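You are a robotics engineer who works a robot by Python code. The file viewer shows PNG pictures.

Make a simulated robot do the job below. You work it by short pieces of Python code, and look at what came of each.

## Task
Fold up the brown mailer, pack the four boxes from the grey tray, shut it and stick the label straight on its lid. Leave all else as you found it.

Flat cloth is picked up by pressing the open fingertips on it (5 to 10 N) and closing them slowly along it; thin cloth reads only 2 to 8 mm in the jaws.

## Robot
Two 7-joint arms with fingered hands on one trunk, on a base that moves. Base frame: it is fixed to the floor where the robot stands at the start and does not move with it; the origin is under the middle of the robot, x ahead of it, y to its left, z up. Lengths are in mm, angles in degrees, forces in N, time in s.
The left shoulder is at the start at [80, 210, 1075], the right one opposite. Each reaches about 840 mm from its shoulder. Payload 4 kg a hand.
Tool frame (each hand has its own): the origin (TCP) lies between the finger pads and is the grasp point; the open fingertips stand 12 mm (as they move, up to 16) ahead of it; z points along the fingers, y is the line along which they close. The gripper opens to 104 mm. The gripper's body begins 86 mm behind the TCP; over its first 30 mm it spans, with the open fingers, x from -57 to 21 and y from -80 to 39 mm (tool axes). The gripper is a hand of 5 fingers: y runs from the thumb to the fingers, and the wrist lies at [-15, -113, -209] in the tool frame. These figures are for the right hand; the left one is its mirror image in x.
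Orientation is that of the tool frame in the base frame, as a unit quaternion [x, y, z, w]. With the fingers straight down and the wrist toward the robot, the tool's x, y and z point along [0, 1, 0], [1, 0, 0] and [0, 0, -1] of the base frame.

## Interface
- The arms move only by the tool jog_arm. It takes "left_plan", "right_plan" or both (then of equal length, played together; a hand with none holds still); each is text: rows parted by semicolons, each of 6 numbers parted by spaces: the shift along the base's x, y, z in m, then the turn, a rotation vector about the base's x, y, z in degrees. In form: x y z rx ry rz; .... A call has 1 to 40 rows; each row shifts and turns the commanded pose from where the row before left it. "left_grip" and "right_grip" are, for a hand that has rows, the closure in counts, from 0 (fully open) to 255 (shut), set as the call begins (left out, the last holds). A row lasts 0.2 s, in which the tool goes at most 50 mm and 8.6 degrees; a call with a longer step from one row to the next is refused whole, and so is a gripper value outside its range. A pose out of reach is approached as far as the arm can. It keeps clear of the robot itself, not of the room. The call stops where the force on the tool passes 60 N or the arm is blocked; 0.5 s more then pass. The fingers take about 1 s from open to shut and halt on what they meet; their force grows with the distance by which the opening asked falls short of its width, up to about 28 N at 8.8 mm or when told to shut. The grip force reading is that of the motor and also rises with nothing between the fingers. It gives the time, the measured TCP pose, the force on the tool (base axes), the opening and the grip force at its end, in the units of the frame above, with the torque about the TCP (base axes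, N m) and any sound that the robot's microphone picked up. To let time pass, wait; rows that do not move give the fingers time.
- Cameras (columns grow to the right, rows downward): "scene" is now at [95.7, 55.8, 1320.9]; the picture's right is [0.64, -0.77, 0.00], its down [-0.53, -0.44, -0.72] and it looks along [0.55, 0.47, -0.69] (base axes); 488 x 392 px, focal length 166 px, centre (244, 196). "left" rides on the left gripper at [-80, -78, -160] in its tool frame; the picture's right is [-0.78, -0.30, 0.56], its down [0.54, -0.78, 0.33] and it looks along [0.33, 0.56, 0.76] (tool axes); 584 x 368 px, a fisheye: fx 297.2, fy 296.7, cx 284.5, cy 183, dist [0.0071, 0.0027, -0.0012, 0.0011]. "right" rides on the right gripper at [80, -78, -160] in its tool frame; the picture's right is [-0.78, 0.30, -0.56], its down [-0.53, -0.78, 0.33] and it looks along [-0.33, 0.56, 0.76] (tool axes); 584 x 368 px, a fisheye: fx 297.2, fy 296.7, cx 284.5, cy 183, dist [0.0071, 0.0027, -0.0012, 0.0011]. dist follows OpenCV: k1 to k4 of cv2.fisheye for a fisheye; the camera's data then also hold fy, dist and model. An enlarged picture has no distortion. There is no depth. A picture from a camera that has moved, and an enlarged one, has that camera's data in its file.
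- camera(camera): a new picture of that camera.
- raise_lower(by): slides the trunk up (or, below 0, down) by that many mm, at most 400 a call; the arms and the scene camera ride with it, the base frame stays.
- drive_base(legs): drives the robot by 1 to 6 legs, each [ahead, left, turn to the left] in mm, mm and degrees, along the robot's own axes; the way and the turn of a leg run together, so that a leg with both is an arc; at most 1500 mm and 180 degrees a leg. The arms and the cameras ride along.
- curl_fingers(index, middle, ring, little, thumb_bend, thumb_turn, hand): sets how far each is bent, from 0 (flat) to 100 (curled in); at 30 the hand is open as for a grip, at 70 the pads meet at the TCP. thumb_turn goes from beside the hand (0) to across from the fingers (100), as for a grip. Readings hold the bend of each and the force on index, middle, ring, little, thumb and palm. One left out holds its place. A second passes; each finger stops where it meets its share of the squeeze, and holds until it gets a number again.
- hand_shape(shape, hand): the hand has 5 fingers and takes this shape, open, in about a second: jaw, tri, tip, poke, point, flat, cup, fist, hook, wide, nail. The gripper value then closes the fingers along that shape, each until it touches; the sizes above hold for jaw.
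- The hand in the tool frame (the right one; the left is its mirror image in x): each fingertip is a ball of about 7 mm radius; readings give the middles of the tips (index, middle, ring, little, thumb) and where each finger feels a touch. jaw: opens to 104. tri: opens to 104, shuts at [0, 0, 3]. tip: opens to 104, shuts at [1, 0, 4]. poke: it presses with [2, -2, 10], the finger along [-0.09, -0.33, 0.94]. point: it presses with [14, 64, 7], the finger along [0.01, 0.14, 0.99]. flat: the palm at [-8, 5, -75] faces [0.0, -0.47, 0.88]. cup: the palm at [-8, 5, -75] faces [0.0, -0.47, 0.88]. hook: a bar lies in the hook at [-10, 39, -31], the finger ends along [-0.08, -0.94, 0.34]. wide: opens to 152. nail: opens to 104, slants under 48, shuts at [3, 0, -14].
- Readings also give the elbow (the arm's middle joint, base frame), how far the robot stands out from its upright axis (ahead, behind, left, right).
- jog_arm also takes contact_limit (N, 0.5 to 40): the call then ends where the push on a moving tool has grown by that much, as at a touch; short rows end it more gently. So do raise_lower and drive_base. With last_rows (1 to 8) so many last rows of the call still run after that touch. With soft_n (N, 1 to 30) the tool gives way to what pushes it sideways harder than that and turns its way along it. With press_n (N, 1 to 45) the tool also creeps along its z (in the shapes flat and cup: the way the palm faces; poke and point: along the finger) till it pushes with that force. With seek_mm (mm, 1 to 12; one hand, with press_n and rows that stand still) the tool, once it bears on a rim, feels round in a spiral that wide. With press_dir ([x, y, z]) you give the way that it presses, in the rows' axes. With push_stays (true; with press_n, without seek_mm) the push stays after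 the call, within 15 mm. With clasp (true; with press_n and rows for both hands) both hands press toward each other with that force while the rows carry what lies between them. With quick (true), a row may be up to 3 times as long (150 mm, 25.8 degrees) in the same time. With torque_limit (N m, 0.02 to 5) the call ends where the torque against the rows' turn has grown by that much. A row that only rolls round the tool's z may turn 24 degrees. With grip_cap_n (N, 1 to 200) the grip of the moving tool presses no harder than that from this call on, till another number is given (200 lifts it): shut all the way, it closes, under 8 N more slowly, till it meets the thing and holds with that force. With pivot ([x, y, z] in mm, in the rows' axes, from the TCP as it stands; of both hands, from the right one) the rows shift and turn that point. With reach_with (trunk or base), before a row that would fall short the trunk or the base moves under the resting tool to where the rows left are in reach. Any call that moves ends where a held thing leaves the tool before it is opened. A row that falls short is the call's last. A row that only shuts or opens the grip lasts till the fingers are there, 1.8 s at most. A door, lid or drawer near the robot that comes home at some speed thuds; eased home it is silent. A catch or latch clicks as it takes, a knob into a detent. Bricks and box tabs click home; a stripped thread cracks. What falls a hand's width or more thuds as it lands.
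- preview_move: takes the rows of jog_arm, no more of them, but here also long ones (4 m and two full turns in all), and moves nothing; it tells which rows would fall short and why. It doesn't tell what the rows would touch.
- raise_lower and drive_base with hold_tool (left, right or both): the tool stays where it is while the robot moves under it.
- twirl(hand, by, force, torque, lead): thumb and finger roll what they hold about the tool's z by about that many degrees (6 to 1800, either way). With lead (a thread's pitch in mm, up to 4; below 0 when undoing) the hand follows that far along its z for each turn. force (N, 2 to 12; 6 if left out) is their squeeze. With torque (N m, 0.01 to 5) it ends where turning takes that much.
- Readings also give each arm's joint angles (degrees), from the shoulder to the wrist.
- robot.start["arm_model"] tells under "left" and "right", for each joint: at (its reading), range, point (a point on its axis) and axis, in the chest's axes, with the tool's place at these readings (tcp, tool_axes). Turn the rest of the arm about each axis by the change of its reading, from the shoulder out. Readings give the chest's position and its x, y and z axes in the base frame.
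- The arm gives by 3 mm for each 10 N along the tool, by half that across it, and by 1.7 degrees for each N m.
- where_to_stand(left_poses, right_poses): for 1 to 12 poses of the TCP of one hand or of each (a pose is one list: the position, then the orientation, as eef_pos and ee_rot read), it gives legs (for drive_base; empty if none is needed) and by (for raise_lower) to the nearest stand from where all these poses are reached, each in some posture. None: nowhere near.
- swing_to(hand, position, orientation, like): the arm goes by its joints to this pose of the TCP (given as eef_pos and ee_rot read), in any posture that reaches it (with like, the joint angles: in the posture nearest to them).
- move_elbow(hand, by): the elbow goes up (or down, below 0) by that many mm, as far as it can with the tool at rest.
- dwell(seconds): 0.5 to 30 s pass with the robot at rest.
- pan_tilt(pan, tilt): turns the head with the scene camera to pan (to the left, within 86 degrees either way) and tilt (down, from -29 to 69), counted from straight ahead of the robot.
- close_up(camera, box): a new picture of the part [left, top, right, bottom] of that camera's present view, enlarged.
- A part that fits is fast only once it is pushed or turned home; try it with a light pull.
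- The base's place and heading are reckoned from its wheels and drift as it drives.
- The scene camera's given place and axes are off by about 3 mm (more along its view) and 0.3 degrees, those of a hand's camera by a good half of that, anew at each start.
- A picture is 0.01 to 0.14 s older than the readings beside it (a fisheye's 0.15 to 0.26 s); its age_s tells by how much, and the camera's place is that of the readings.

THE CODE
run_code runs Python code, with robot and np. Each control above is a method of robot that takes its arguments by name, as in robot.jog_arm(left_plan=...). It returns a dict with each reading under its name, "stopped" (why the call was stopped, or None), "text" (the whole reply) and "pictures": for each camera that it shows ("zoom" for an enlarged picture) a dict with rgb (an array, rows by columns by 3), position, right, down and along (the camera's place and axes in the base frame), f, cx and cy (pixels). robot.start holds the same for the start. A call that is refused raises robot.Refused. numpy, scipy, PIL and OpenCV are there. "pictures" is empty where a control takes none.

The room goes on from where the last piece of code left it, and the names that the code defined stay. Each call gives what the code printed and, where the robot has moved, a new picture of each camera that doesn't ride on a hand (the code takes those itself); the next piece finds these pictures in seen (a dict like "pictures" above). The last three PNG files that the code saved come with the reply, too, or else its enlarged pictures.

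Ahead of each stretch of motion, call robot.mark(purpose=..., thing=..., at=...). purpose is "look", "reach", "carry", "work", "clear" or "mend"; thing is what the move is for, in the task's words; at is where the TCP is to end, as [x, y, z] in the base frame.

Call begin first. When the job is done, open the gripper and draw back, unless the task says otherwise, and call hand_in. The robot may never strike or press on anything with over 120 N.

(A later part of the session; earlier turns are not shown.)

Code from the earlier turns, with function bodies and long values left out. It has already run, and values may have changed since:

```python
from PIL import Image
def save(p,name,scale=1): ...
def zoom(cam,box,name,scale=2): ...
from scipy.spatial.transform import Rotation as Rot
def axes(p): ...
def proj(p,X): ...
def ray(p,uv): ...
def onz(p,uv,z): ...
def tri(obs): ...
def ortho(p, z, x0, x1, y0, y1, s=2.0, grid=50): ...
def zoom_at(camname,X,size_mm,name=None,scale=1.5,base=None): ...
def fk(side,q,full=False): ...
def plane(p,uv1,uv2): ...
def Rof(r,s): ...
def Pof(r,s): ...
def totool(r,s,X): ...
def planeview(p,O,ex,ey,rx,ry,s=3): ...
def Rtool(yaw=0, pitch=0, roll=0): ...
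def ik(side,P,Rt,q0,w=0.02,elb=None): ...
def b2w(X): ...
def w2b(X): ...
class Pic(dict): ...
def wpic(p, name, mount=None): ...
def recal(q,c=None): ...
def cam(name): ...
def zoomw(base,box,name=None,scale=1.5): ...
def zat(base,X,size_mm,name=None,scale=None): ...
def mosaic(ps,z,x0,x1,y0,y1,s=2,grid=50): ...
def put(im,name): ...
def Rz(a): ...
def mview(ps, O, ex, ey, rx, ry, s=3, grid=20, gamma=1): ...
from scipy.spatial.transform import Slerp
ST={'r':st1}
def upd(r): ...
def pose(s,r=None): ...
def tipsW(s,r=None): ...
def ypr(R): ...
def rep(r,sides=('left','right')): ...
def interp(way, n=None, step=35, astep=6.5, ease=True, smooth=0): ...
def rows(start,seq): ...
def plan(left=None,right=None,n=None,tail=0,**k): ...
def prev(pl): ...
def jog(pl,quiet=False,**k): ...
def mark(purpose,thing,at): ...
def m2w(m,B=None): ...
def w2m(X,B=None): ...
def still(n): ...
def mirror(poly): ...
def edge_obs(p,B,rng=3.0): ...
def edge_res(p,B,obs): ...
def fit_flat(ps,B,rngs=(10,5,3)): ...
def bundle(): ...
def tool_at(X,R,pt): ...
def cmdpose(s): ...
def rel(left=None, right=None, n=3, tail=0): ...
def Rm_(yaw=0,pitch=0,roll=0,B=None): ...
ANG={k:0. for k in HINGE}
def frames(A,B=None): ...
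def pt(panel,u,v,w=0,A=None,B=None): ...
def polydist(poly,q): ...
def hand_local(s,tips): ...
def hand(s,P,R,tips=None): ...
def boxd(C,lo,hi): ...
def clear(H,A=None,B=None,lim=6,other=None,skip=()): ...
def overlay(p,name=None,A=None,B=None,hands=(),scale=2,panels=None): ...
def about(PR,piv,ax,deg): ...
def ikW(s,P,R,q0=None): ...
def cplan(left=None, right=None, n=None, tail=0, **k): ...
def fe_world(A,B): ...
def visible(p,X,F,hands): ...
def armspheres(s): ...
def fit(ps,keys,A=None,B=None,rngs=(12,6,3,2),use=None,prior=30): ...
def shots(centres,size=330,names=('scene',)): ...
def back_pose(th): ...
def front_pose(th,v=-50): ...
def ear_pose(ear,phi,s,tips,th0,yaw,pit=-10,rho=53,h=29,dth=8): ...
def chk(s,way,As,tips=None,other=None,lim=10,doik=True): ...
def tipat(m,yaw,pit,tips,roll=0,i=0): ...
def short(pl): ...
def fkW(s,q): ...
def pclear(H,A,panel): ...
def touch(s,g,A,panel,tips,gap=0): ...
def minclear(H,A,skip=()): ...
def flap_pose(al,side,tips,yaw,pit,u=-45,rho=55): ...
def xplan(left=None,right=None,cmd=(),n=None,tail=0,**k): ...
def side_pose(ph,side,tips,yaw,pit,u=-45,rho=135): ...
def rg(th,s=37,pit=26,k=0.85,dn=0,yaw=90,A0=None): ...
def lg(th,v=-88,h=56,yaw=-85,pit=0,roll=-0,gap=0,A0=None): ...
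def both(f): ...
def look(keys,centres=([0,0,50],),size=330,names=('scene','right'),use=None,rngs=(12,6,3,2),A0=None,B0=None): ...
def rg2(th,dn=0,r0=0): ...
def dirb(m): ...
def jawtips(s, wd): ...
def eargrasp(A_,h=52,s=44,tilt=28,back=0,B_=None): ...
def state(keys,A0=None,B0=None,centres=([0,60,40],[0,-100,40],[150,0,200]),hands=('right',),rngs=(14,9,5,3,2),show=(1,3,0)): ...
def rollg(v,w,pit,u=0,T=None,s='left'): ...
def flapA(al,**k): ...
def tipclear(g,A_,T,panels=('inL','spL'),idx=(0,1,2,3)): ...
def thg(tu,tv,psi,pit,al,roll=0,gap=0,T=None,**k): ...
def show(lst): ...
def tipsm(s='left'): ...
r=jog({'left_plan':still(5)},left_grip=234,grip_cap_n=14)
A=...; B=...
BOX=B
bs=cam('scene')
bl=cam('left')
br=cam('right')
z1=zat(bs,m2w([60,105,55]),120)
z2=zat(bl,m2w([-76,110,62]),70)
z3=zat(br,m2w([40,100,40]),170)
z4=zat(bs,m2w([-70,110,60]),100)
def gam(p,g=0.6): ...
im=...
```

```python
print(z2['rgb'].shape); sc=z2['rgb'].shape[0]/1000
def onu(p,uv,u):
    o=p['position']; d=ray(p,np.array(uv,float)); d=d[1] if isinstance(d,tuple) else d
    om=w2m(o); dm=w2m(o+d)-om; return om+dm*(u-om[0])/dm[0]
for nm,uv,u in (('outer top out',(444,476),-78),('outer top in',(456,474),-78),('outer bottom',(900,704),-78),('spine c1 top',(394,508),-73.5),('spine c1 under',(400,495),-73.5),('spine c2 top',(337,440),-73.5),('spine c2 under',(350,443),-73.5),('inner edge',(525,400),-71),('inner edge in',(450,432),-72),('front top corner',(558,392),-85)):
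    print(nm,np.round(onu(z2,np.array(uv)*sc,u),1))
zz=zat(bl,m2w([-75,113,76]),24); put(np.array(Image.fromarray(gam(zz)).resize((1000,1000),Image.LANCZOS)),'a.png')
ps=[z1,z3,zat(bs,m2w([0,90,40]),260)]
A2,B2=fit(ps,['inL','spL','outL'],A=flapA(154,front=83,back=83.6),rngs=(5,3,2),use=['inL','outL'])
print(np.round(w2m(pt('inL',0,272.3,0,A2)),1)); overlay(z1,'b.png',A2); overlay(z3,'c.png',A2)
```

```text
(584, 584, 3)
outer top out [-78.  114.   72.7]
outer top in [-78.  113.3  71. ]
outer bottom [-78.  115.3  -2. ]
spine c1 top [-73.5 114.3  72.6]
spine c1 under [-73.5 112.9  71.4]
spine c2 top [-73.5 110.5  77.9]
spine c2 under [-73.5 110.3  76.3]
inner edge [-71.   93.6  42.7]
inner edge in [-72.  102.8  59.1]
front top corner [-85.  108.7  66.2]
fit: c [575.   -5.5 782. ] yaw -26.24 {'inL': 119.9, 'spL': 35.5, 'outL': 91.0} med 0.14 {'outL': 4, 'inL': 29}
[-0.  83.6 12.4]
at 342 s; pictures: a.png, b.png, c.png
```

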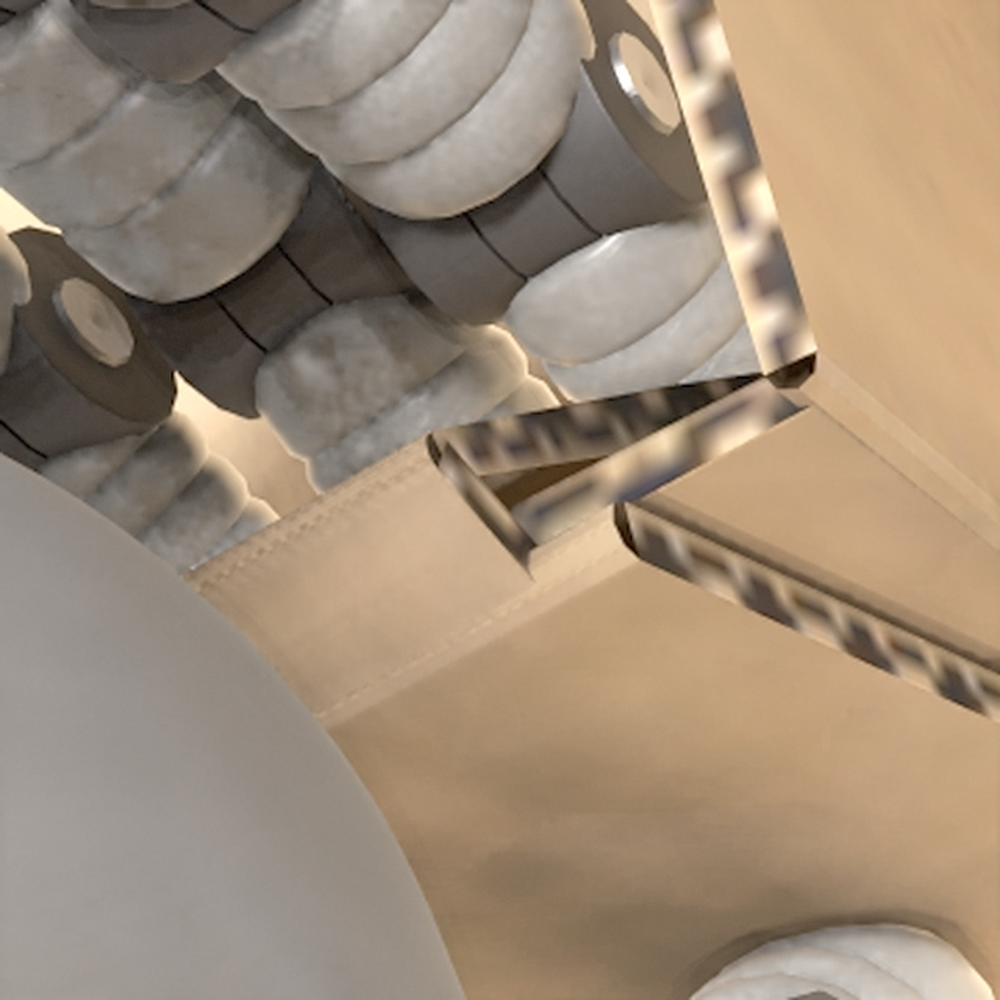

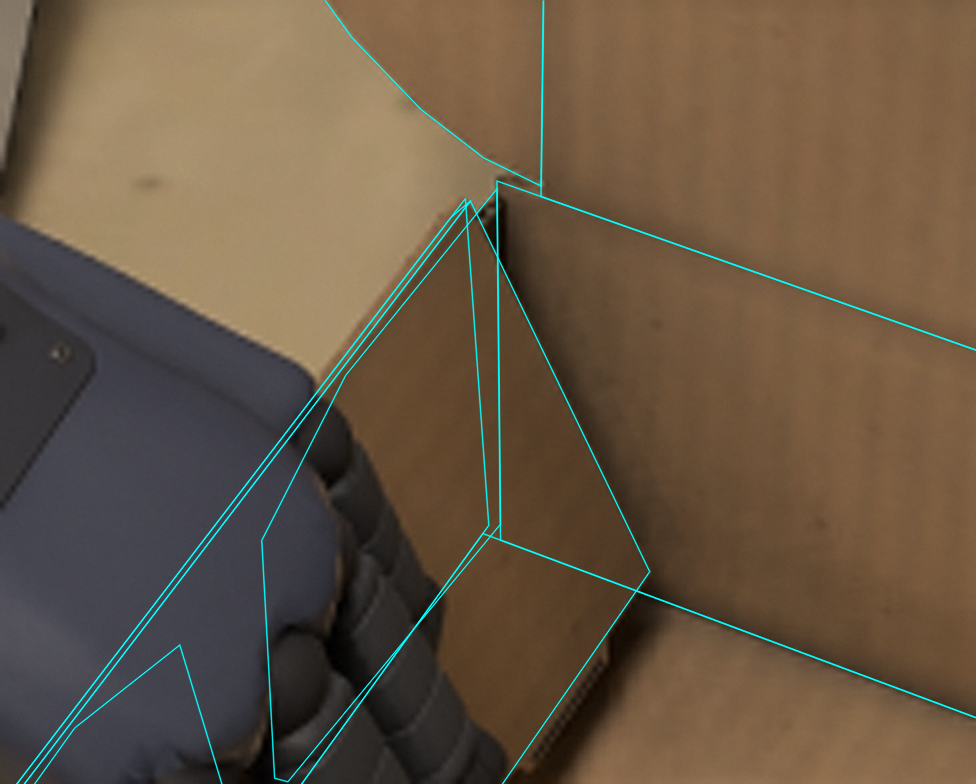

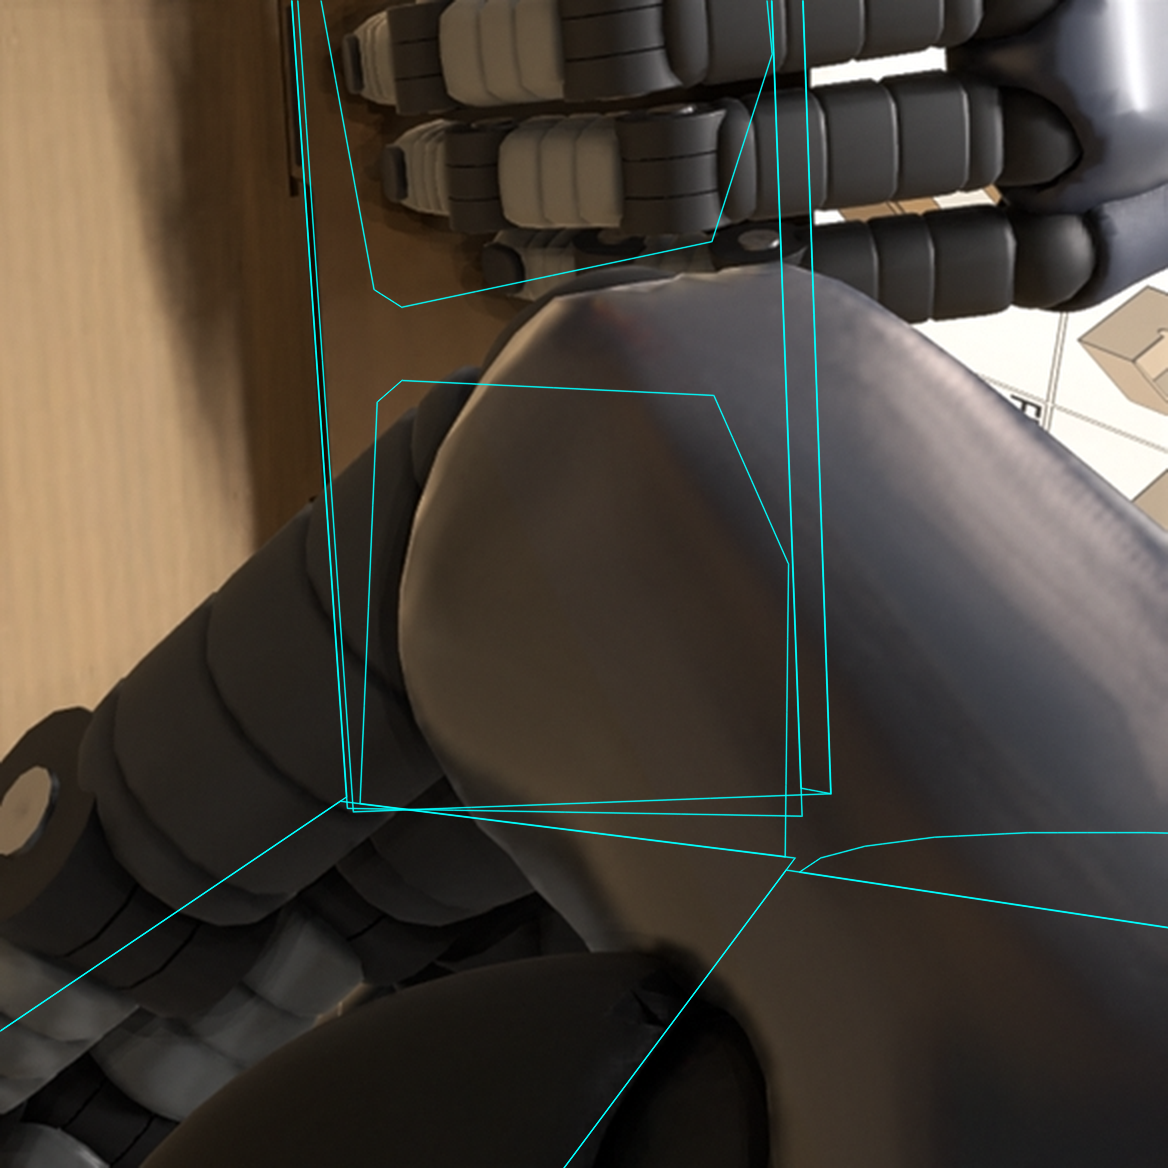

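```python
piv=m2w([76,0,-0.8]); ax=Rz(BOX['yaw'])@[0,-1,0]
g=about(cmdpose('right'),piv,ax,9)
pl,seqs=cplan(right=[g],n=4); print(short(pl))
mark('work','back wall of the mailer',g[0])
r=jog(pl)
print(r['left_grip_width'],r['left_finger forces'])
ps,A,B=state(['x','y','yaw','front','back','lid','earFR','earBR'],flapA(156,front=84,back=90,outL=91),centres=([0,90,40],[0,-100,40],[80,0,220]),hands=('right','left'),show=(0,4))
BOX=B; tipsm()
```

```text
every row is in reach
t 343.3 stopped: None
  right P [ 546.4 -154.6  834.6] ypr [107.3  -7.6 -38.1] F [ 1.4 -0.2  7.8] T [0.12 0.12 0.01] w 0.0 ff [23.3, 3.7, 0.0, 0.1, 27.1, 0.0] q [  38.   27.  -40.   85.   56.  -78. -114.] elb [ 166. -298.  923.]
   left_touch : [[-4.7, 16.2, 5.0], [10.6, 17.7, 5.7], [27.8, 18.2, 2.2], [42.9, 13.5, -10.1], [0.2, -12.8, 2.2]]
   right_touch : [[5.5, -1.7, 5.7], [-11.3, -2.9, 4.7], None, None, [0.0, -5.1, 2.1]]
   right joints allow a turn about the tool's z of : [90.0, -200.0]
28.5 [5.4, 2.9, 0.5, 1.3, 11.2, 0.1]
fit: c [572.3  -5.8 782. ] yaw -27.08 {'front': 82.7, 'back': 82.7, 'lid': -0.2, 'earFR': 60.1, 'earBR': 48.7} med 0.45 {'front': 88, 'tuck': 38, 'dustL': 28, 'earFL': 7, 'earBL': 15, 'outL': 24, 'inL': 44, 'base': 43, 'dustR': 50, 'earFR': 66, 'earBR': 29, 'outR': 36, 'inR': 53}
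L front:index_tip 11; earFL:thumb_tip 1; outL:thumb_tip -2; inL:middle_tip -3; | R earBR:index_tip -4;
left tips m [[-61.0, 84.0, 29.0], [-43.0, 85.0, 29.0], [-27.0, 86.0, 32.0], [-13.0, 91.0, 45.0], [-58.0, 124.0, 30.0]] touch [[-59.0, 89.0, 27.0], [-44.0, 89.0, 27.0], [-27.0, 90.0, 30.0], [-12.0, 96.0, 43.0], [-57.0, 119.0, 29.0]]
at 343 s; pictures: scene, a.png, b.png
```

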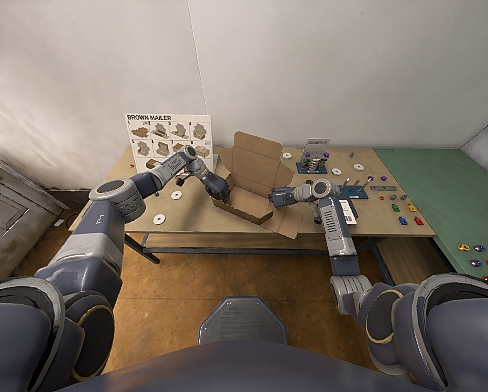

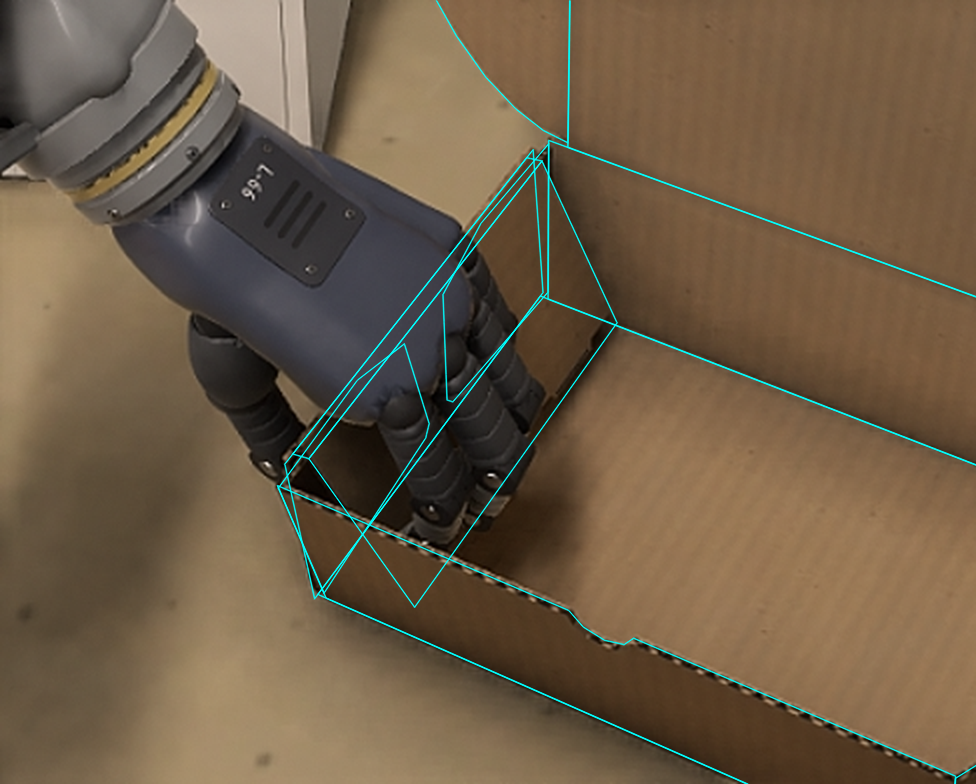

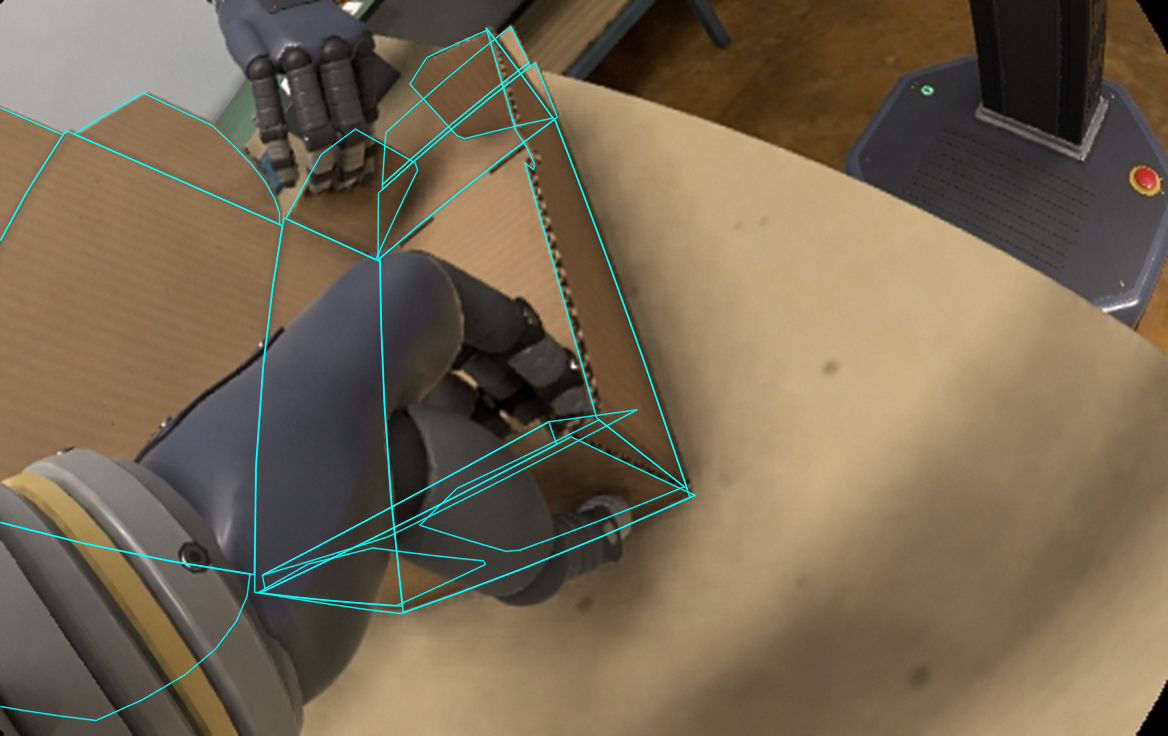

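```python
ANG.update({k:A[k] for k in('front','back','lid','earFR','earBR')}); ANG.update(outL=91,spL=35,inL=120,earFL=90,earBL=90)
TW=np.array([[9,80,-6],[-11,88,-3],[-30,84,-8],[-50,69,-26],[0,-92,-18.]])
Hl=hand('left',*pose('left'))
for roll in (45,55,65):
  for pit in (0,-8):
    g=(m2w([3,-104,42]),Rm_(0,pit,roll)); q,e,er,el=ikW('right',*g,np.array(ST['r']['right_joint angles']))
    print(roll,pit,np.round(q),round(e),np.round(el),'wrist',np.round(g[0]+g[1]@[-15,-113,-209]),np.round([w2m(g[0]+g[1]@t) for t in TW]).tolist())
    print('    ',clear(hand('right',*g,TW),lim=14,other=Hl))
    print('    ',short(plan(right=[(pose('right')[0]+[-20,-20,70],pose('right')[1]),(g[0]-g[1][:,2]*60,g[1]),g])[0]))
```

```text
45 0 [ 26.   0. -31.  98.  14. -44.  42.] 0 [  62. -212.  898.] wrist [ 355. -189.  961.] [[83.0, -102.0, 53.0], [91.0, -114.0, 36.0], [87.0, -131.0, 26.0], [72.0, -158.0, 25.0], [-89.0, -117.0, 55.0]]
     front:thumb -3; back:index_tip -8; lid:index 9; dustR:index 11; earFR:thumb -3; earBR:middle -4;
     every row is in reach
45 -8 [ 25.   5. -27.  96.  25. -53.  36.] 0 [  86. -222.  898.] wrist [ 377. -212.  971.] [[83.0, -94.0, 45.0], [91.0, -105.0, 28.0], [87.0, -123.0, 18.0], [75.0, -151.0, 18.0], [-86.0, -126.0, 64.0]]
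     front:thumb_tip 2; back:index_tip -7; lid:index 12; dustR:index 14; earFR:thumb_tip 1; earBR:middle -4; outR:little_tip 11; table:little_tip 12;
     every row is in reach
55 0 [ 30.  -3. -29.  95.  32. -36.  29.] 0 [  47. -201.  900.] wrist [ 345. -208.  932.] [[83.0, -104.0, 53.0], [91.0, -113.0, 35.0], [87.0, -128.0, 22.0], [72.0, -154.0, 16.0], [-89.0, -119.0, 52.0]]
     front:thumb_tip -1; back:index_tip -8; lid:index 11; dustR:index 12; earFR:thumb_tip -1; earBR:index -3; outR:little_tip 9; table:little_tip 10;
     every row is in reach
55 -8 [ 29.   2. -25.  93.  41. -46.  23.] 0 [  70. -214.  898.] wrist [ 367. -232.  939.] [[83.0, -95.0, 46.0], [91.0, -103.0, 28.0], [87.0, -118.0, 15.0], [75.0, -146.0, 10.0], [-86.0, -129.0, 60.0]]
     base:ring_tip 12; front:thumb_tip 6; back:index_tip -7; lid:index 13; earFR:thumb_tip 5; earBR:middle -4; outR:little_tip 3; table:little_tip 5;
     every row is in reach
65 0 [ 31.  -5. -25.  90.  56. -32.  10.] 0 [  39. -195.  901.] wrist [ 338. -223.  899.] [[83.0, -106.0, 53.0], [91.0, -111.0, 33.0], [87.0, -124.0, 18.0], [72.0, -149.0, 8.0], [-89.0, -120.0, 50.0]]
     front:thumb_tip -0; back:index_tip -8; lid:index 12; dustR:index 14; earFR:thumb_tip -0; earBR:index -8; outR:little_tip 0; table:little_tip 2;
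     every row is in reach
65 -8 [ 30.  -0. -23.  87.  60. -43.   8.] 0 [  61. -207.  898.] wrist [ 359. -247.  905.] [[83.0, -95.0, 48.0], [91.0, -100.0, 28.0], [87.0, -113.0, 13.0], [75.0, -140.0, 4.0], [-86.0, -132.0, 55.0]]
     base:ring 10; front:thumb_tip 8; back:index_tip -7; earFR:thumb_tip 7; earBR:index -9; outR:little_tip -4; table:little_tip -2;
     every row is in reach
at 343 s; pictures: scene
```

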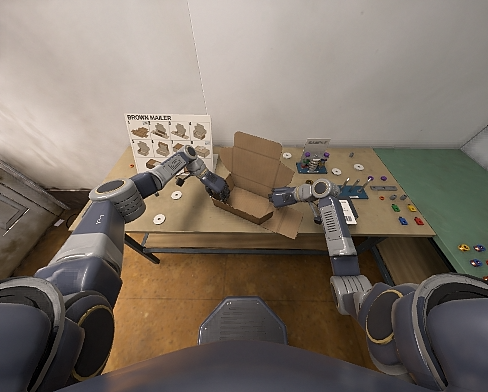

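```python
Pc,Rc=pose('right')
gpre=(m2w([0,-172,112]),Rm_(0,3,47))
mid=(m2w([-5,-165,135]),Slerp([0,1],Rot.from_matrix([Rc,gpre[1]]))(0.5).as_matrix())
way=[(Pc-Rc[:,2]*55,Rc),mid,gpre]
pl,seqs=xplan(right=way,cmd=('right',),smooth=1,step=25,astep=7.5)
print(len(seqs['right']),[clear(hand('right',*x,jawtips('right',60)),lim=10,other=Hl) for x in seqs['right']],short(pl))
mark('clear','back right ear of the mailer',way[0][0])
r=jog({'right_plan':still(1)},right_grip=120)
mark('reach','front and back walls of the mailer',gpre[0])
r=jog(pl)
r=upd(robot.curl_fingers(hand='right',index=10,middle=6,ring=0,little=0,thumb_bend=6,thumb_turn=100))
r=upd(robot.dwell(seconds=0.6))
print(np.round(r['right_fingertips'],1).tolist(),r['right_bend'],r['left_grip_width'],r['left_finger forces'])
ps,A,B=state(['x','y','yaw','front','back','lid','earFR','earBR'],centres=([0,90,40],[0,-140,60],[80,0,220]),hands=('right','left'),show=(1,3))
overlay(ps[1],'c.png',False,hands=[hand('right',*pose('right'))])
```

```text
29 ['', '', '', '', '', '', '', '', '', '', '', '', '', '', '', '', '', '', '', '', '', '', '', '', '', '', '', '', ''] every row is in reach
t 345.8 stopped: None
  right P [ 548.3 -154.5  835.2] ypr [107.1  -7.2 -37.9] F [-0.6  0.3 -0.4] T [-0.    0.01  0.04] w 54.8 ff [0.1, 0.0, 0.0, 0.1, 0.0, 0.1] q [  38.   27.  -40.   85.   56.  -78. -113.] elb [ 166. -298.  923.]
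   left_mean force : [-0.16, -0.35, -0.04]
   left_touch : [[-5.2, 15.1, 6.2], [10.9, 16.9, 6.0], [28.3, 15.9, 2.4], [41.3, 13.4, -10.1], [-0.6, -12.6, 2.7]]
   right_mean force : [0.14, 0.26, -0.05]
   right joints allow a turn about the tool's z of : [90.0, -200.0]
t 352.2 stopped: None
  right P [ 492.5 -158.   894.3] ypr [-26.8   5.2  47.4] F [-0.4 -0.3  1.1] T [0.04 0.01 0.02] w 55.1 ff [0.0, 0.0, 0.0, 0.0, 0.0, 0.1] q [ 39.  -7. -28. 115.  23. -54.  30.] elb [  31. -185.  900.]
   left_touch : [[-4.5, 16.1, 5.8], [11.1, 16.3, 6.4], [27.7, 16.3, 1.8], [42.0, 13.1, -10.4], [-0.6, -11.8, 2.1]]
   right joints allow a turn about the tool's z of : [120.0, -210.0]
[[9.9, 85.5, -13.6], [-11.1, 95.9, -10.9], [-31.4, 96.6, -23.8], [-52.6, 73.8, -33.5], [2.0, -74.4, -4.8]] [9.0, 7.0, 2.0, 1.0, 12.0, 95.0] 26.2 [5.6, 2.8, 0.6, 0.3, 10.4, 0.0]
fit: c [576.3  -5.8 782. ] yaw -25.24 {'front': 83.3, 'back': 83.1, 'lid': -0.8, 'earFR': 59.8, 'earBR': 59.1} med 0.54 {'front': 98, 'tuck': 46, 'dustL': 51, 'earFL': 7, 'earBL': 3, 'outL': 23, 'inL': 48, 'base': 45, 'dustR': 78, 'earFR': 58, 'earBR': 70, 'outR': 32, 'inR': 28}
L front:index_tip 11; earFL:thumb_tip 1; outL:thumb_tip -1; inL:index_tip -4; | R
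at 354 s; pictures: scene, a.png, b.png, c.png
```

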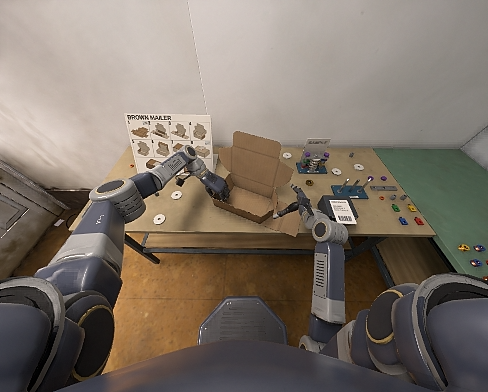

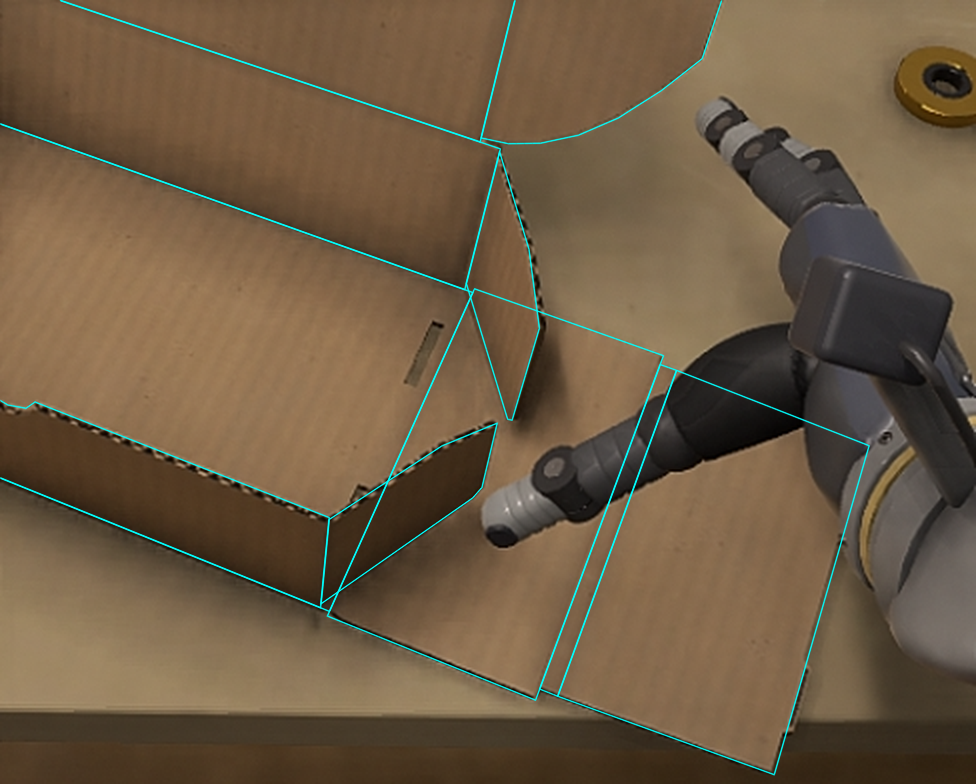

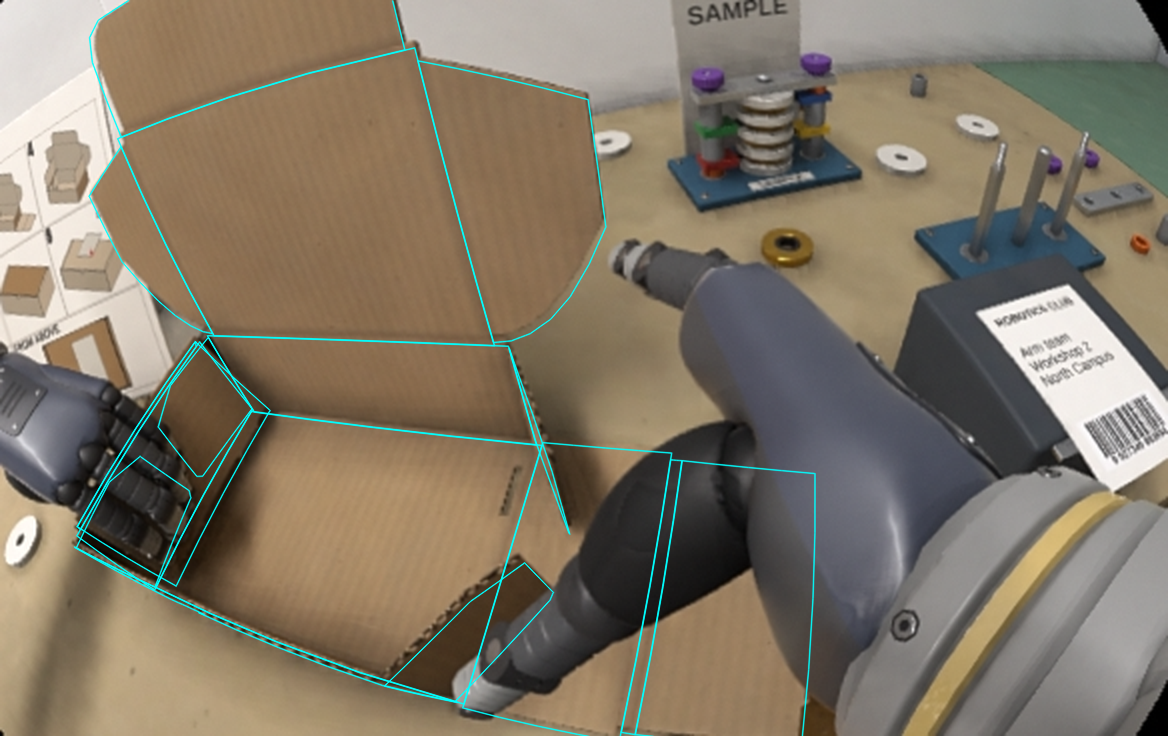

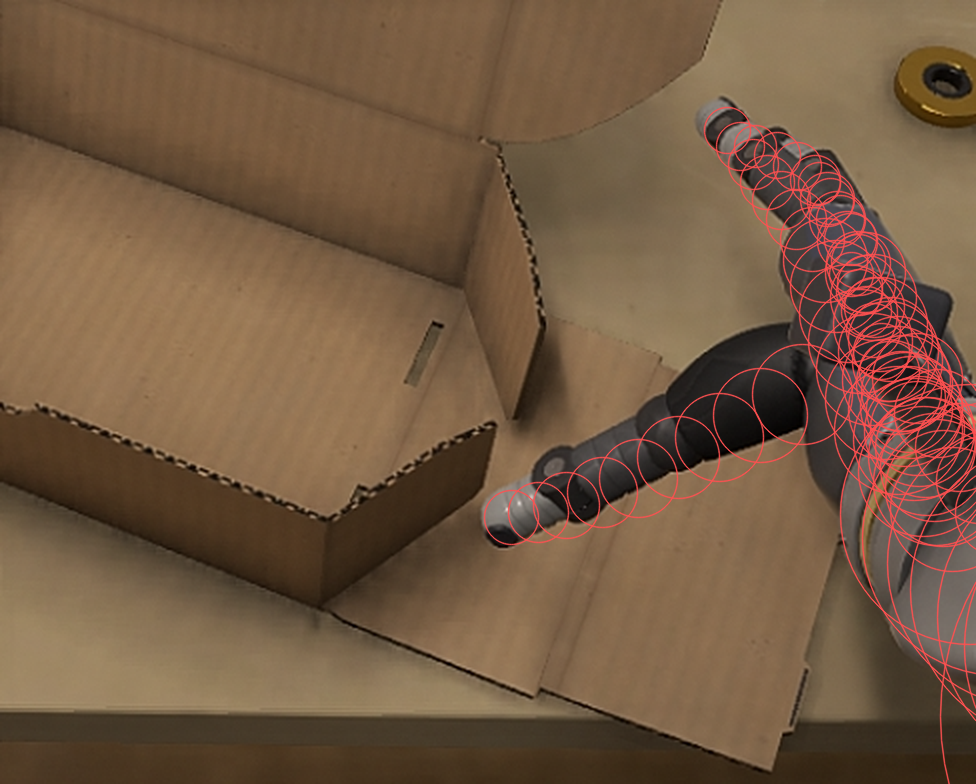

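```python
BOX=B; ANG.update({k:A[k] for k in('front','back','lid','earFR','earBR')})
r=upd(robot.curl_fingers(hand='right',index=32,middle=0,ring=0,little=0,thumb_bend=0,thumb_turn=100))
r=upd(robot.dwell(seconds=1.2))
TW=np.array(r['right_fingertips']); print(np.round(TW,1).tolist(),r['right_bend'],r['left_grip_width'],r['left_finger forces'])
def spang(vm,wm,um,roll=47,pit=0,yaw=0):
    return tool_at(m2w([um,vm,wm]),Rm_(yaw,pit,roll),TW[1])
for pit in (-4,0,4):
    g=spang(-106,38,91,pit=pit); print(pit,np.round([w2m(g[0]+g[1]@t) for t in TW]).tolist(),clear(hand('right',*g,TW),lim=12))
```

```text
[[7.0, 56.5, 4.1], [-11.1, 106.3, -20.0], [-32.7, 98.4, -23.6], [-53.7, 76.6, -37.4], [2.1, -77.9, -7.4]] [32.0, 0.0, 0.0, 0.0, 8.0, 99.0] 26.2 [5.9, 2.6, 0.5, 0.6, 10.5, 0.1]
-4 [[40.0, -79.0, 37.0], [91.0, -106.0, 38.0], [83.0, -124.0, 25.0], [63.0, -149.0, 20.0], [-94.0, -97.0, 48.0]] front:thumb -6; back:middle -8; earFR:thumb -6; earBR:middle -6;
0 [[41.0, -76.0, 35.0], [91.0, -106.0, 38.0], [83.0, -123.0, 25.0], [61.0, -148.0, 19.0], [-93.0, -88.0, 39.0]] front:thumb -10; back:middle -8; earFR:thumb -8; earBR:ring -9; outR:little_tip 11;
4 [[43.0, -74.0, 32.0], [91.0, -106.0, 38.0], [83.0, -123.0, 24.0], [60.0, -146.0, 17.0], [-92.0, -78.0, 30.0]] front:thumb -10; back:middle -8; earFR:thumb -8; earBR:ring -9; outR:little_tip 10; table:little_tip 12;
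at 357 s; pictures: scene
```

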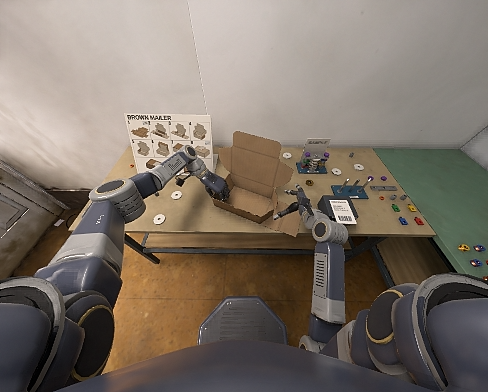

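```python
best=None
for pit in np.arange(-14,-2,1.):
    g=spang(-118,36,90.5,roll=52,pit=pit); th=w2m(g[0]+g[1]@TW[4])
    if best is None or abs(th[1]+118)<best[0]: best=(abs(th[1]+118),pit,g)
g=best[2]; print(best[1],np.round([w2m(g[0]+g[1]@t) for t in TW]).tolist(),clear(hand('right',*g,TW),lim=12))
gp=(g[0]+Rz(BOX['yaw'])@[0,-26,16],g[1])
pl,seqs=plan(right=[gp,g],smooth=1,step=14)
print([clear(hand('right',*x,TW),lim=3) for x in seqs['right']],short(pl))
mark('reach','front and back walls of the mailer',g[0])
r=jog(pl)
ps,A,B=state(['x','y','yaw','front','back','lid','earFR','earBR'],{**ANG,'earBR':65},centres=([0,90,40],[0,-140,60],[80,0,220]),hands=('right','left'),show=(1,3))
BOX=B; tipsm('right')
```

```text
-7.0 [[38.0, -93.0, 39.0], [90.0, -118.0, 36.0], [83.0, -135.0, 22.0], [63.0, -161.0, 15.0], [-94.0, -118.0, 53.0]] front:thumb 3; back:middle 0; earFR:thumb 3; earBR:middle 0; outR:little_tip 8; table:little_tip 10;
['', '', '', 'earBR:index_tip 2;', 'earBR:index -5;', 'earBR:index -6;', 'earBR:index -4;', 'earBR:index -2;', 'back:middle 2; earBR:index 1;', 'front:thumb 3; back:middle 0; earFR:thumb 3; earBR:middle 0;'] every row is in reach
t 359.0 stopped: None
  right P [516.9 -94.1 821.5] ypr [-25.   -6.8  52.3] F [-1.7 -0.3  0.7] T [-0.01 -0.02  0.  ] w 123.9 ff [0.7, 0.2, 0.0, 0.0, 1.0, 0.1] q [ 34.   0. -31.  95.  37. -48.  24.] elb [  59. -210.  892.]
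   left_touch : [[-6.8, 15.0, 6.2], [10.7, 15.9, 5.9], None, None, [-0.3, -11.9, 2.2]]
   right_touch : [[8.9, 67.4, 5.4], None, None, None, [5.8, -65.2, -13.1]]
   right joints allow a turn about the tool's z of : [160.0, -170.0]
fit: c [579.   -5.5 782. ] yaw -24.06 {'front': 82.8, 'back': 82.8, 'lid': 0.0, 'earFR': 65.3, 'earBR': 65.2} med 0.45 {'front': 97, 'tuck': 37, 'dustL': 48, 'earFL': 6, 'earBL': 4, 'outL': 23, 'inL': 41, 'base': 46, 'dustR': 60, 'earFR': 39, 'earBR': 34, 'outR': 19, 'inR': 19}
L front:index_tip 10; earFL:thumb_tip 0; outL:thumb_tip -2; inL:middle_tip -4; | R front:thumb 5; back:middle_tip 1; earFR:thumb 5; earBR:index -4; outR:little_tip 7; table:little_tip 8;
right tips m [[40.0, -97.0, 38.0], [87.0, -120.0, 35.0], [79.0, -137.0, 21.0], [59.0, -163.0, 14.0], [-97.0, -116.0, 51.0]] touch [[46.0, -91.0, 38.0], None, None, None, [-84.0, -118.0, 57.0]]
at 359 s; pictures: scene, a.png, b.png
```

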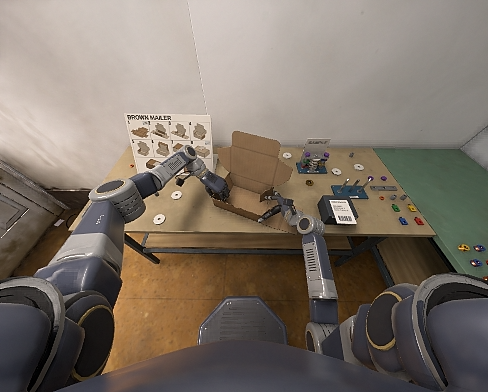

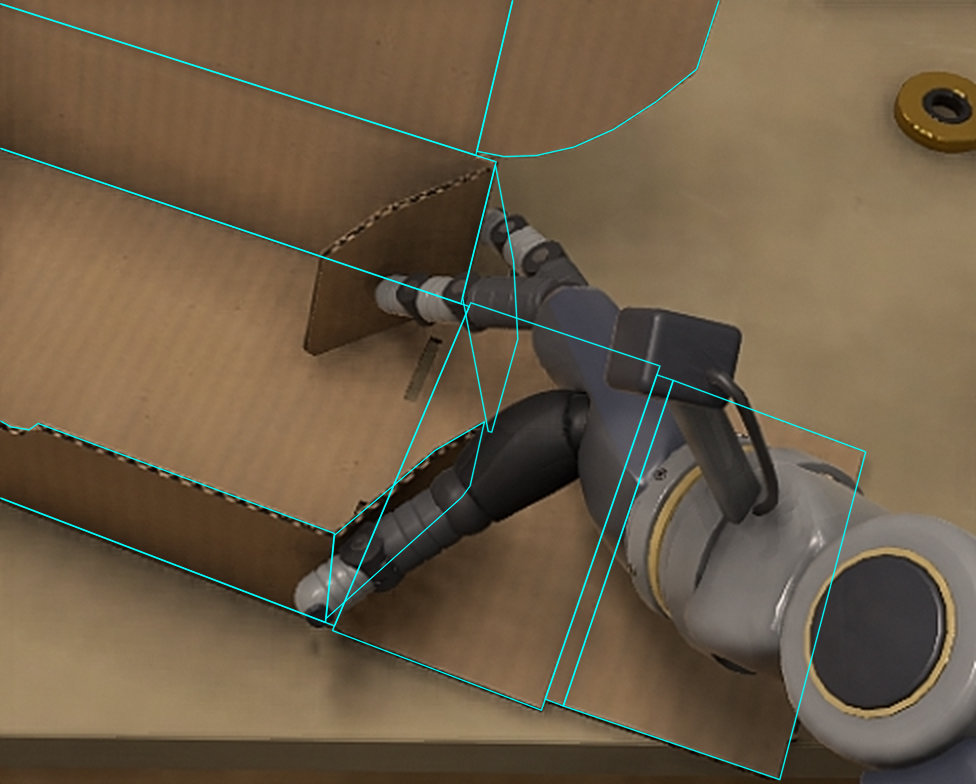

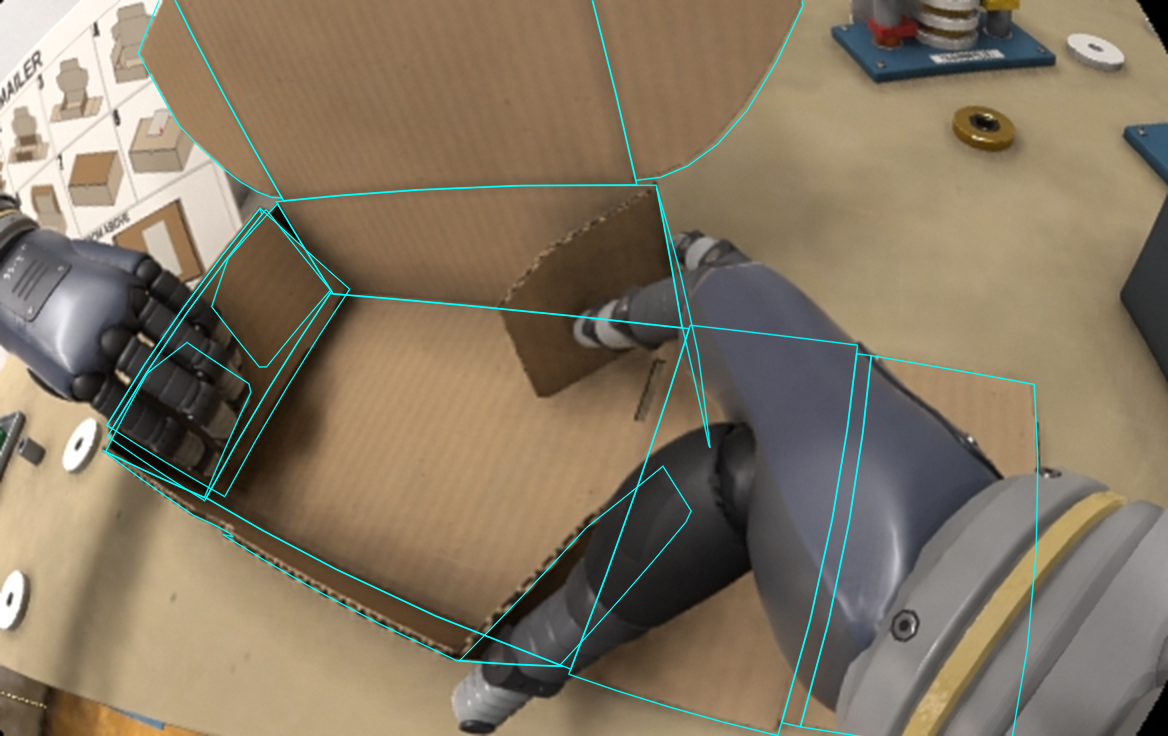

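```python
ANG.update({k:A[k] for k in('front','back','lid','earFR')}); ANG['earBR']=125
mark('work','front and back walls of the mailer',pose('right')[0])
r=jog({'left_plan':still(2)},left_grip=165)
r=upd(robot.curl_fingers(hand='right',middle=10,thumb_bend=17)); rep(r)
print(np.round(r['right_fingertips'],1).tolist(),r['right_bend'])
ps,A,B=state(['x','y','yaw','front','back','lid','earFR','earBR'],{**ANG,'front':86,'back':86,'spL':50,'inL':98},centres=([0,90,40],[0,-140,60],[80,0,220]),hands=('right','left'),show=(1,3,4))
BOX=B; tipsm('right'); tipsm('left')
```

```text
t 360.4 stopped: stopped in row 1 (right hand): the held thing left the tool; the commanded pose is now the measured one
  left P [570.7 114.8 814.5] ypr [-112.2    1.8    0.3] F [ 0.9 -0.7  0.9] T [-0.01 -0.02  0.  ] w 36.2 ff [0.6, 0.4, 0.1, 0.0, 0.4, 0.0] q [  15.   72.  -89.   26.  120.  -83. -108.] elb [ 348.  303. 1103.]
   left_mean force : [0.0, 0.4, 0.63]
   left_touch : [[-6.2, 21.2, 7.2], [10.9, 21.2, 6.9], None, None, [-0.5, -15.9, 3.6]]
   right_mean force : [-0.33, -1.12, 0.06]
   right_touch : [[3.2, 65.6, 5.3], None, None, None, None]
   left joints allow a turn about the tool's z of : [10.0, -60.0]
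   stopped in row 1 (right hand) : the held thing left the tool; the commanded pose is now the measured one
t 361.7 stopped: None
  left P [570.8 115.2 814.2] ypr [-112.2    1.8    0.3] F [0.2 0.6 0.3] T [-0.01  0.02 -0.01] w 36.9 ff [1.0, 0.4, 0.1, 0.0, 2.1, 0.0] q [  15.   72.  -89.   26.  120.  -83. -108.] elb [ 348.  303. 1103.]
  right P [517.  -93.9 821.5] ypr [-25.   -6.8  52.3] F [ 0.7 -0.6 -0.2] T [-0.    0.01  0.  ] w 117.7 ff [0.3, 0.0, 0.0, 0.0, 0.0, 0.0] q [ 34.   0. -31.  95.  37. -48.  24.] elb [  59. -210.  892.]
   left_mean force : [0.17, 0.5, 0.66]
   left_touch : [[-5.5, 20.0, 7.4], None, None, None, [0.3, -18.1, 2.3]]
   right_mean force : [-0.08, -0.71, -0.17]
[[-4.3, 59.9, 0.5], [-10.6, 92.3, -8.0], [-32.7, 98.4, -23.6], [-53.4, 76.5, -36.3], [19.1, -70.9, -3.9]] [29.0, 10.0, 0.0, 0.0, 20.0, 90.0]
fit: c [590.4   0.6 782. ] yaw -19.96 {'front': 82.7, 'back': 82.5, 'lid': 0.2, 'earFR': 55.2, 'earBR': 99.8} med 0.50 {'front': 95, 'tuck': 36, 'dustL': 49, 'earFL': 6, 'earBL': 5, 'outL': 25, 'inL': 49, 'base': 24, 'dustR': 61, 'earFR': 25, 'earBR': 56, 'outR': 22, 'inR': 30}
L front:index_tip 7; earFL:thumb_tip 1; outL:thumb_tip -1; inL:index_tip -3; | R front:thumb 8; earFR:thumb 9; earBR:index_tip 3; outR:little_tip 6; table:little_tip 8;
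right tips m [[23.0, -116.0, 31.0], [55.0, -126.0, 29.0], [61.0, -152.0, 21.0], [39.0, -175.0, 14.0], [-106.0, -106.0, 62.0]] touch []
left tips m [[-64.0, 76.0, 29.0], [-47.0, 75.0, 29.0], [-30.0, 74.0, 33.0], [-16.0, 78.0, 45.0], [-58.0, 125.0, 29.0]] touch [[-64.0, 81.0, 25.0], None, None, None, [-57.0, 119.0, 29.0]]
at 362 s; pictures: scene, a.png, b.png, c.png
```

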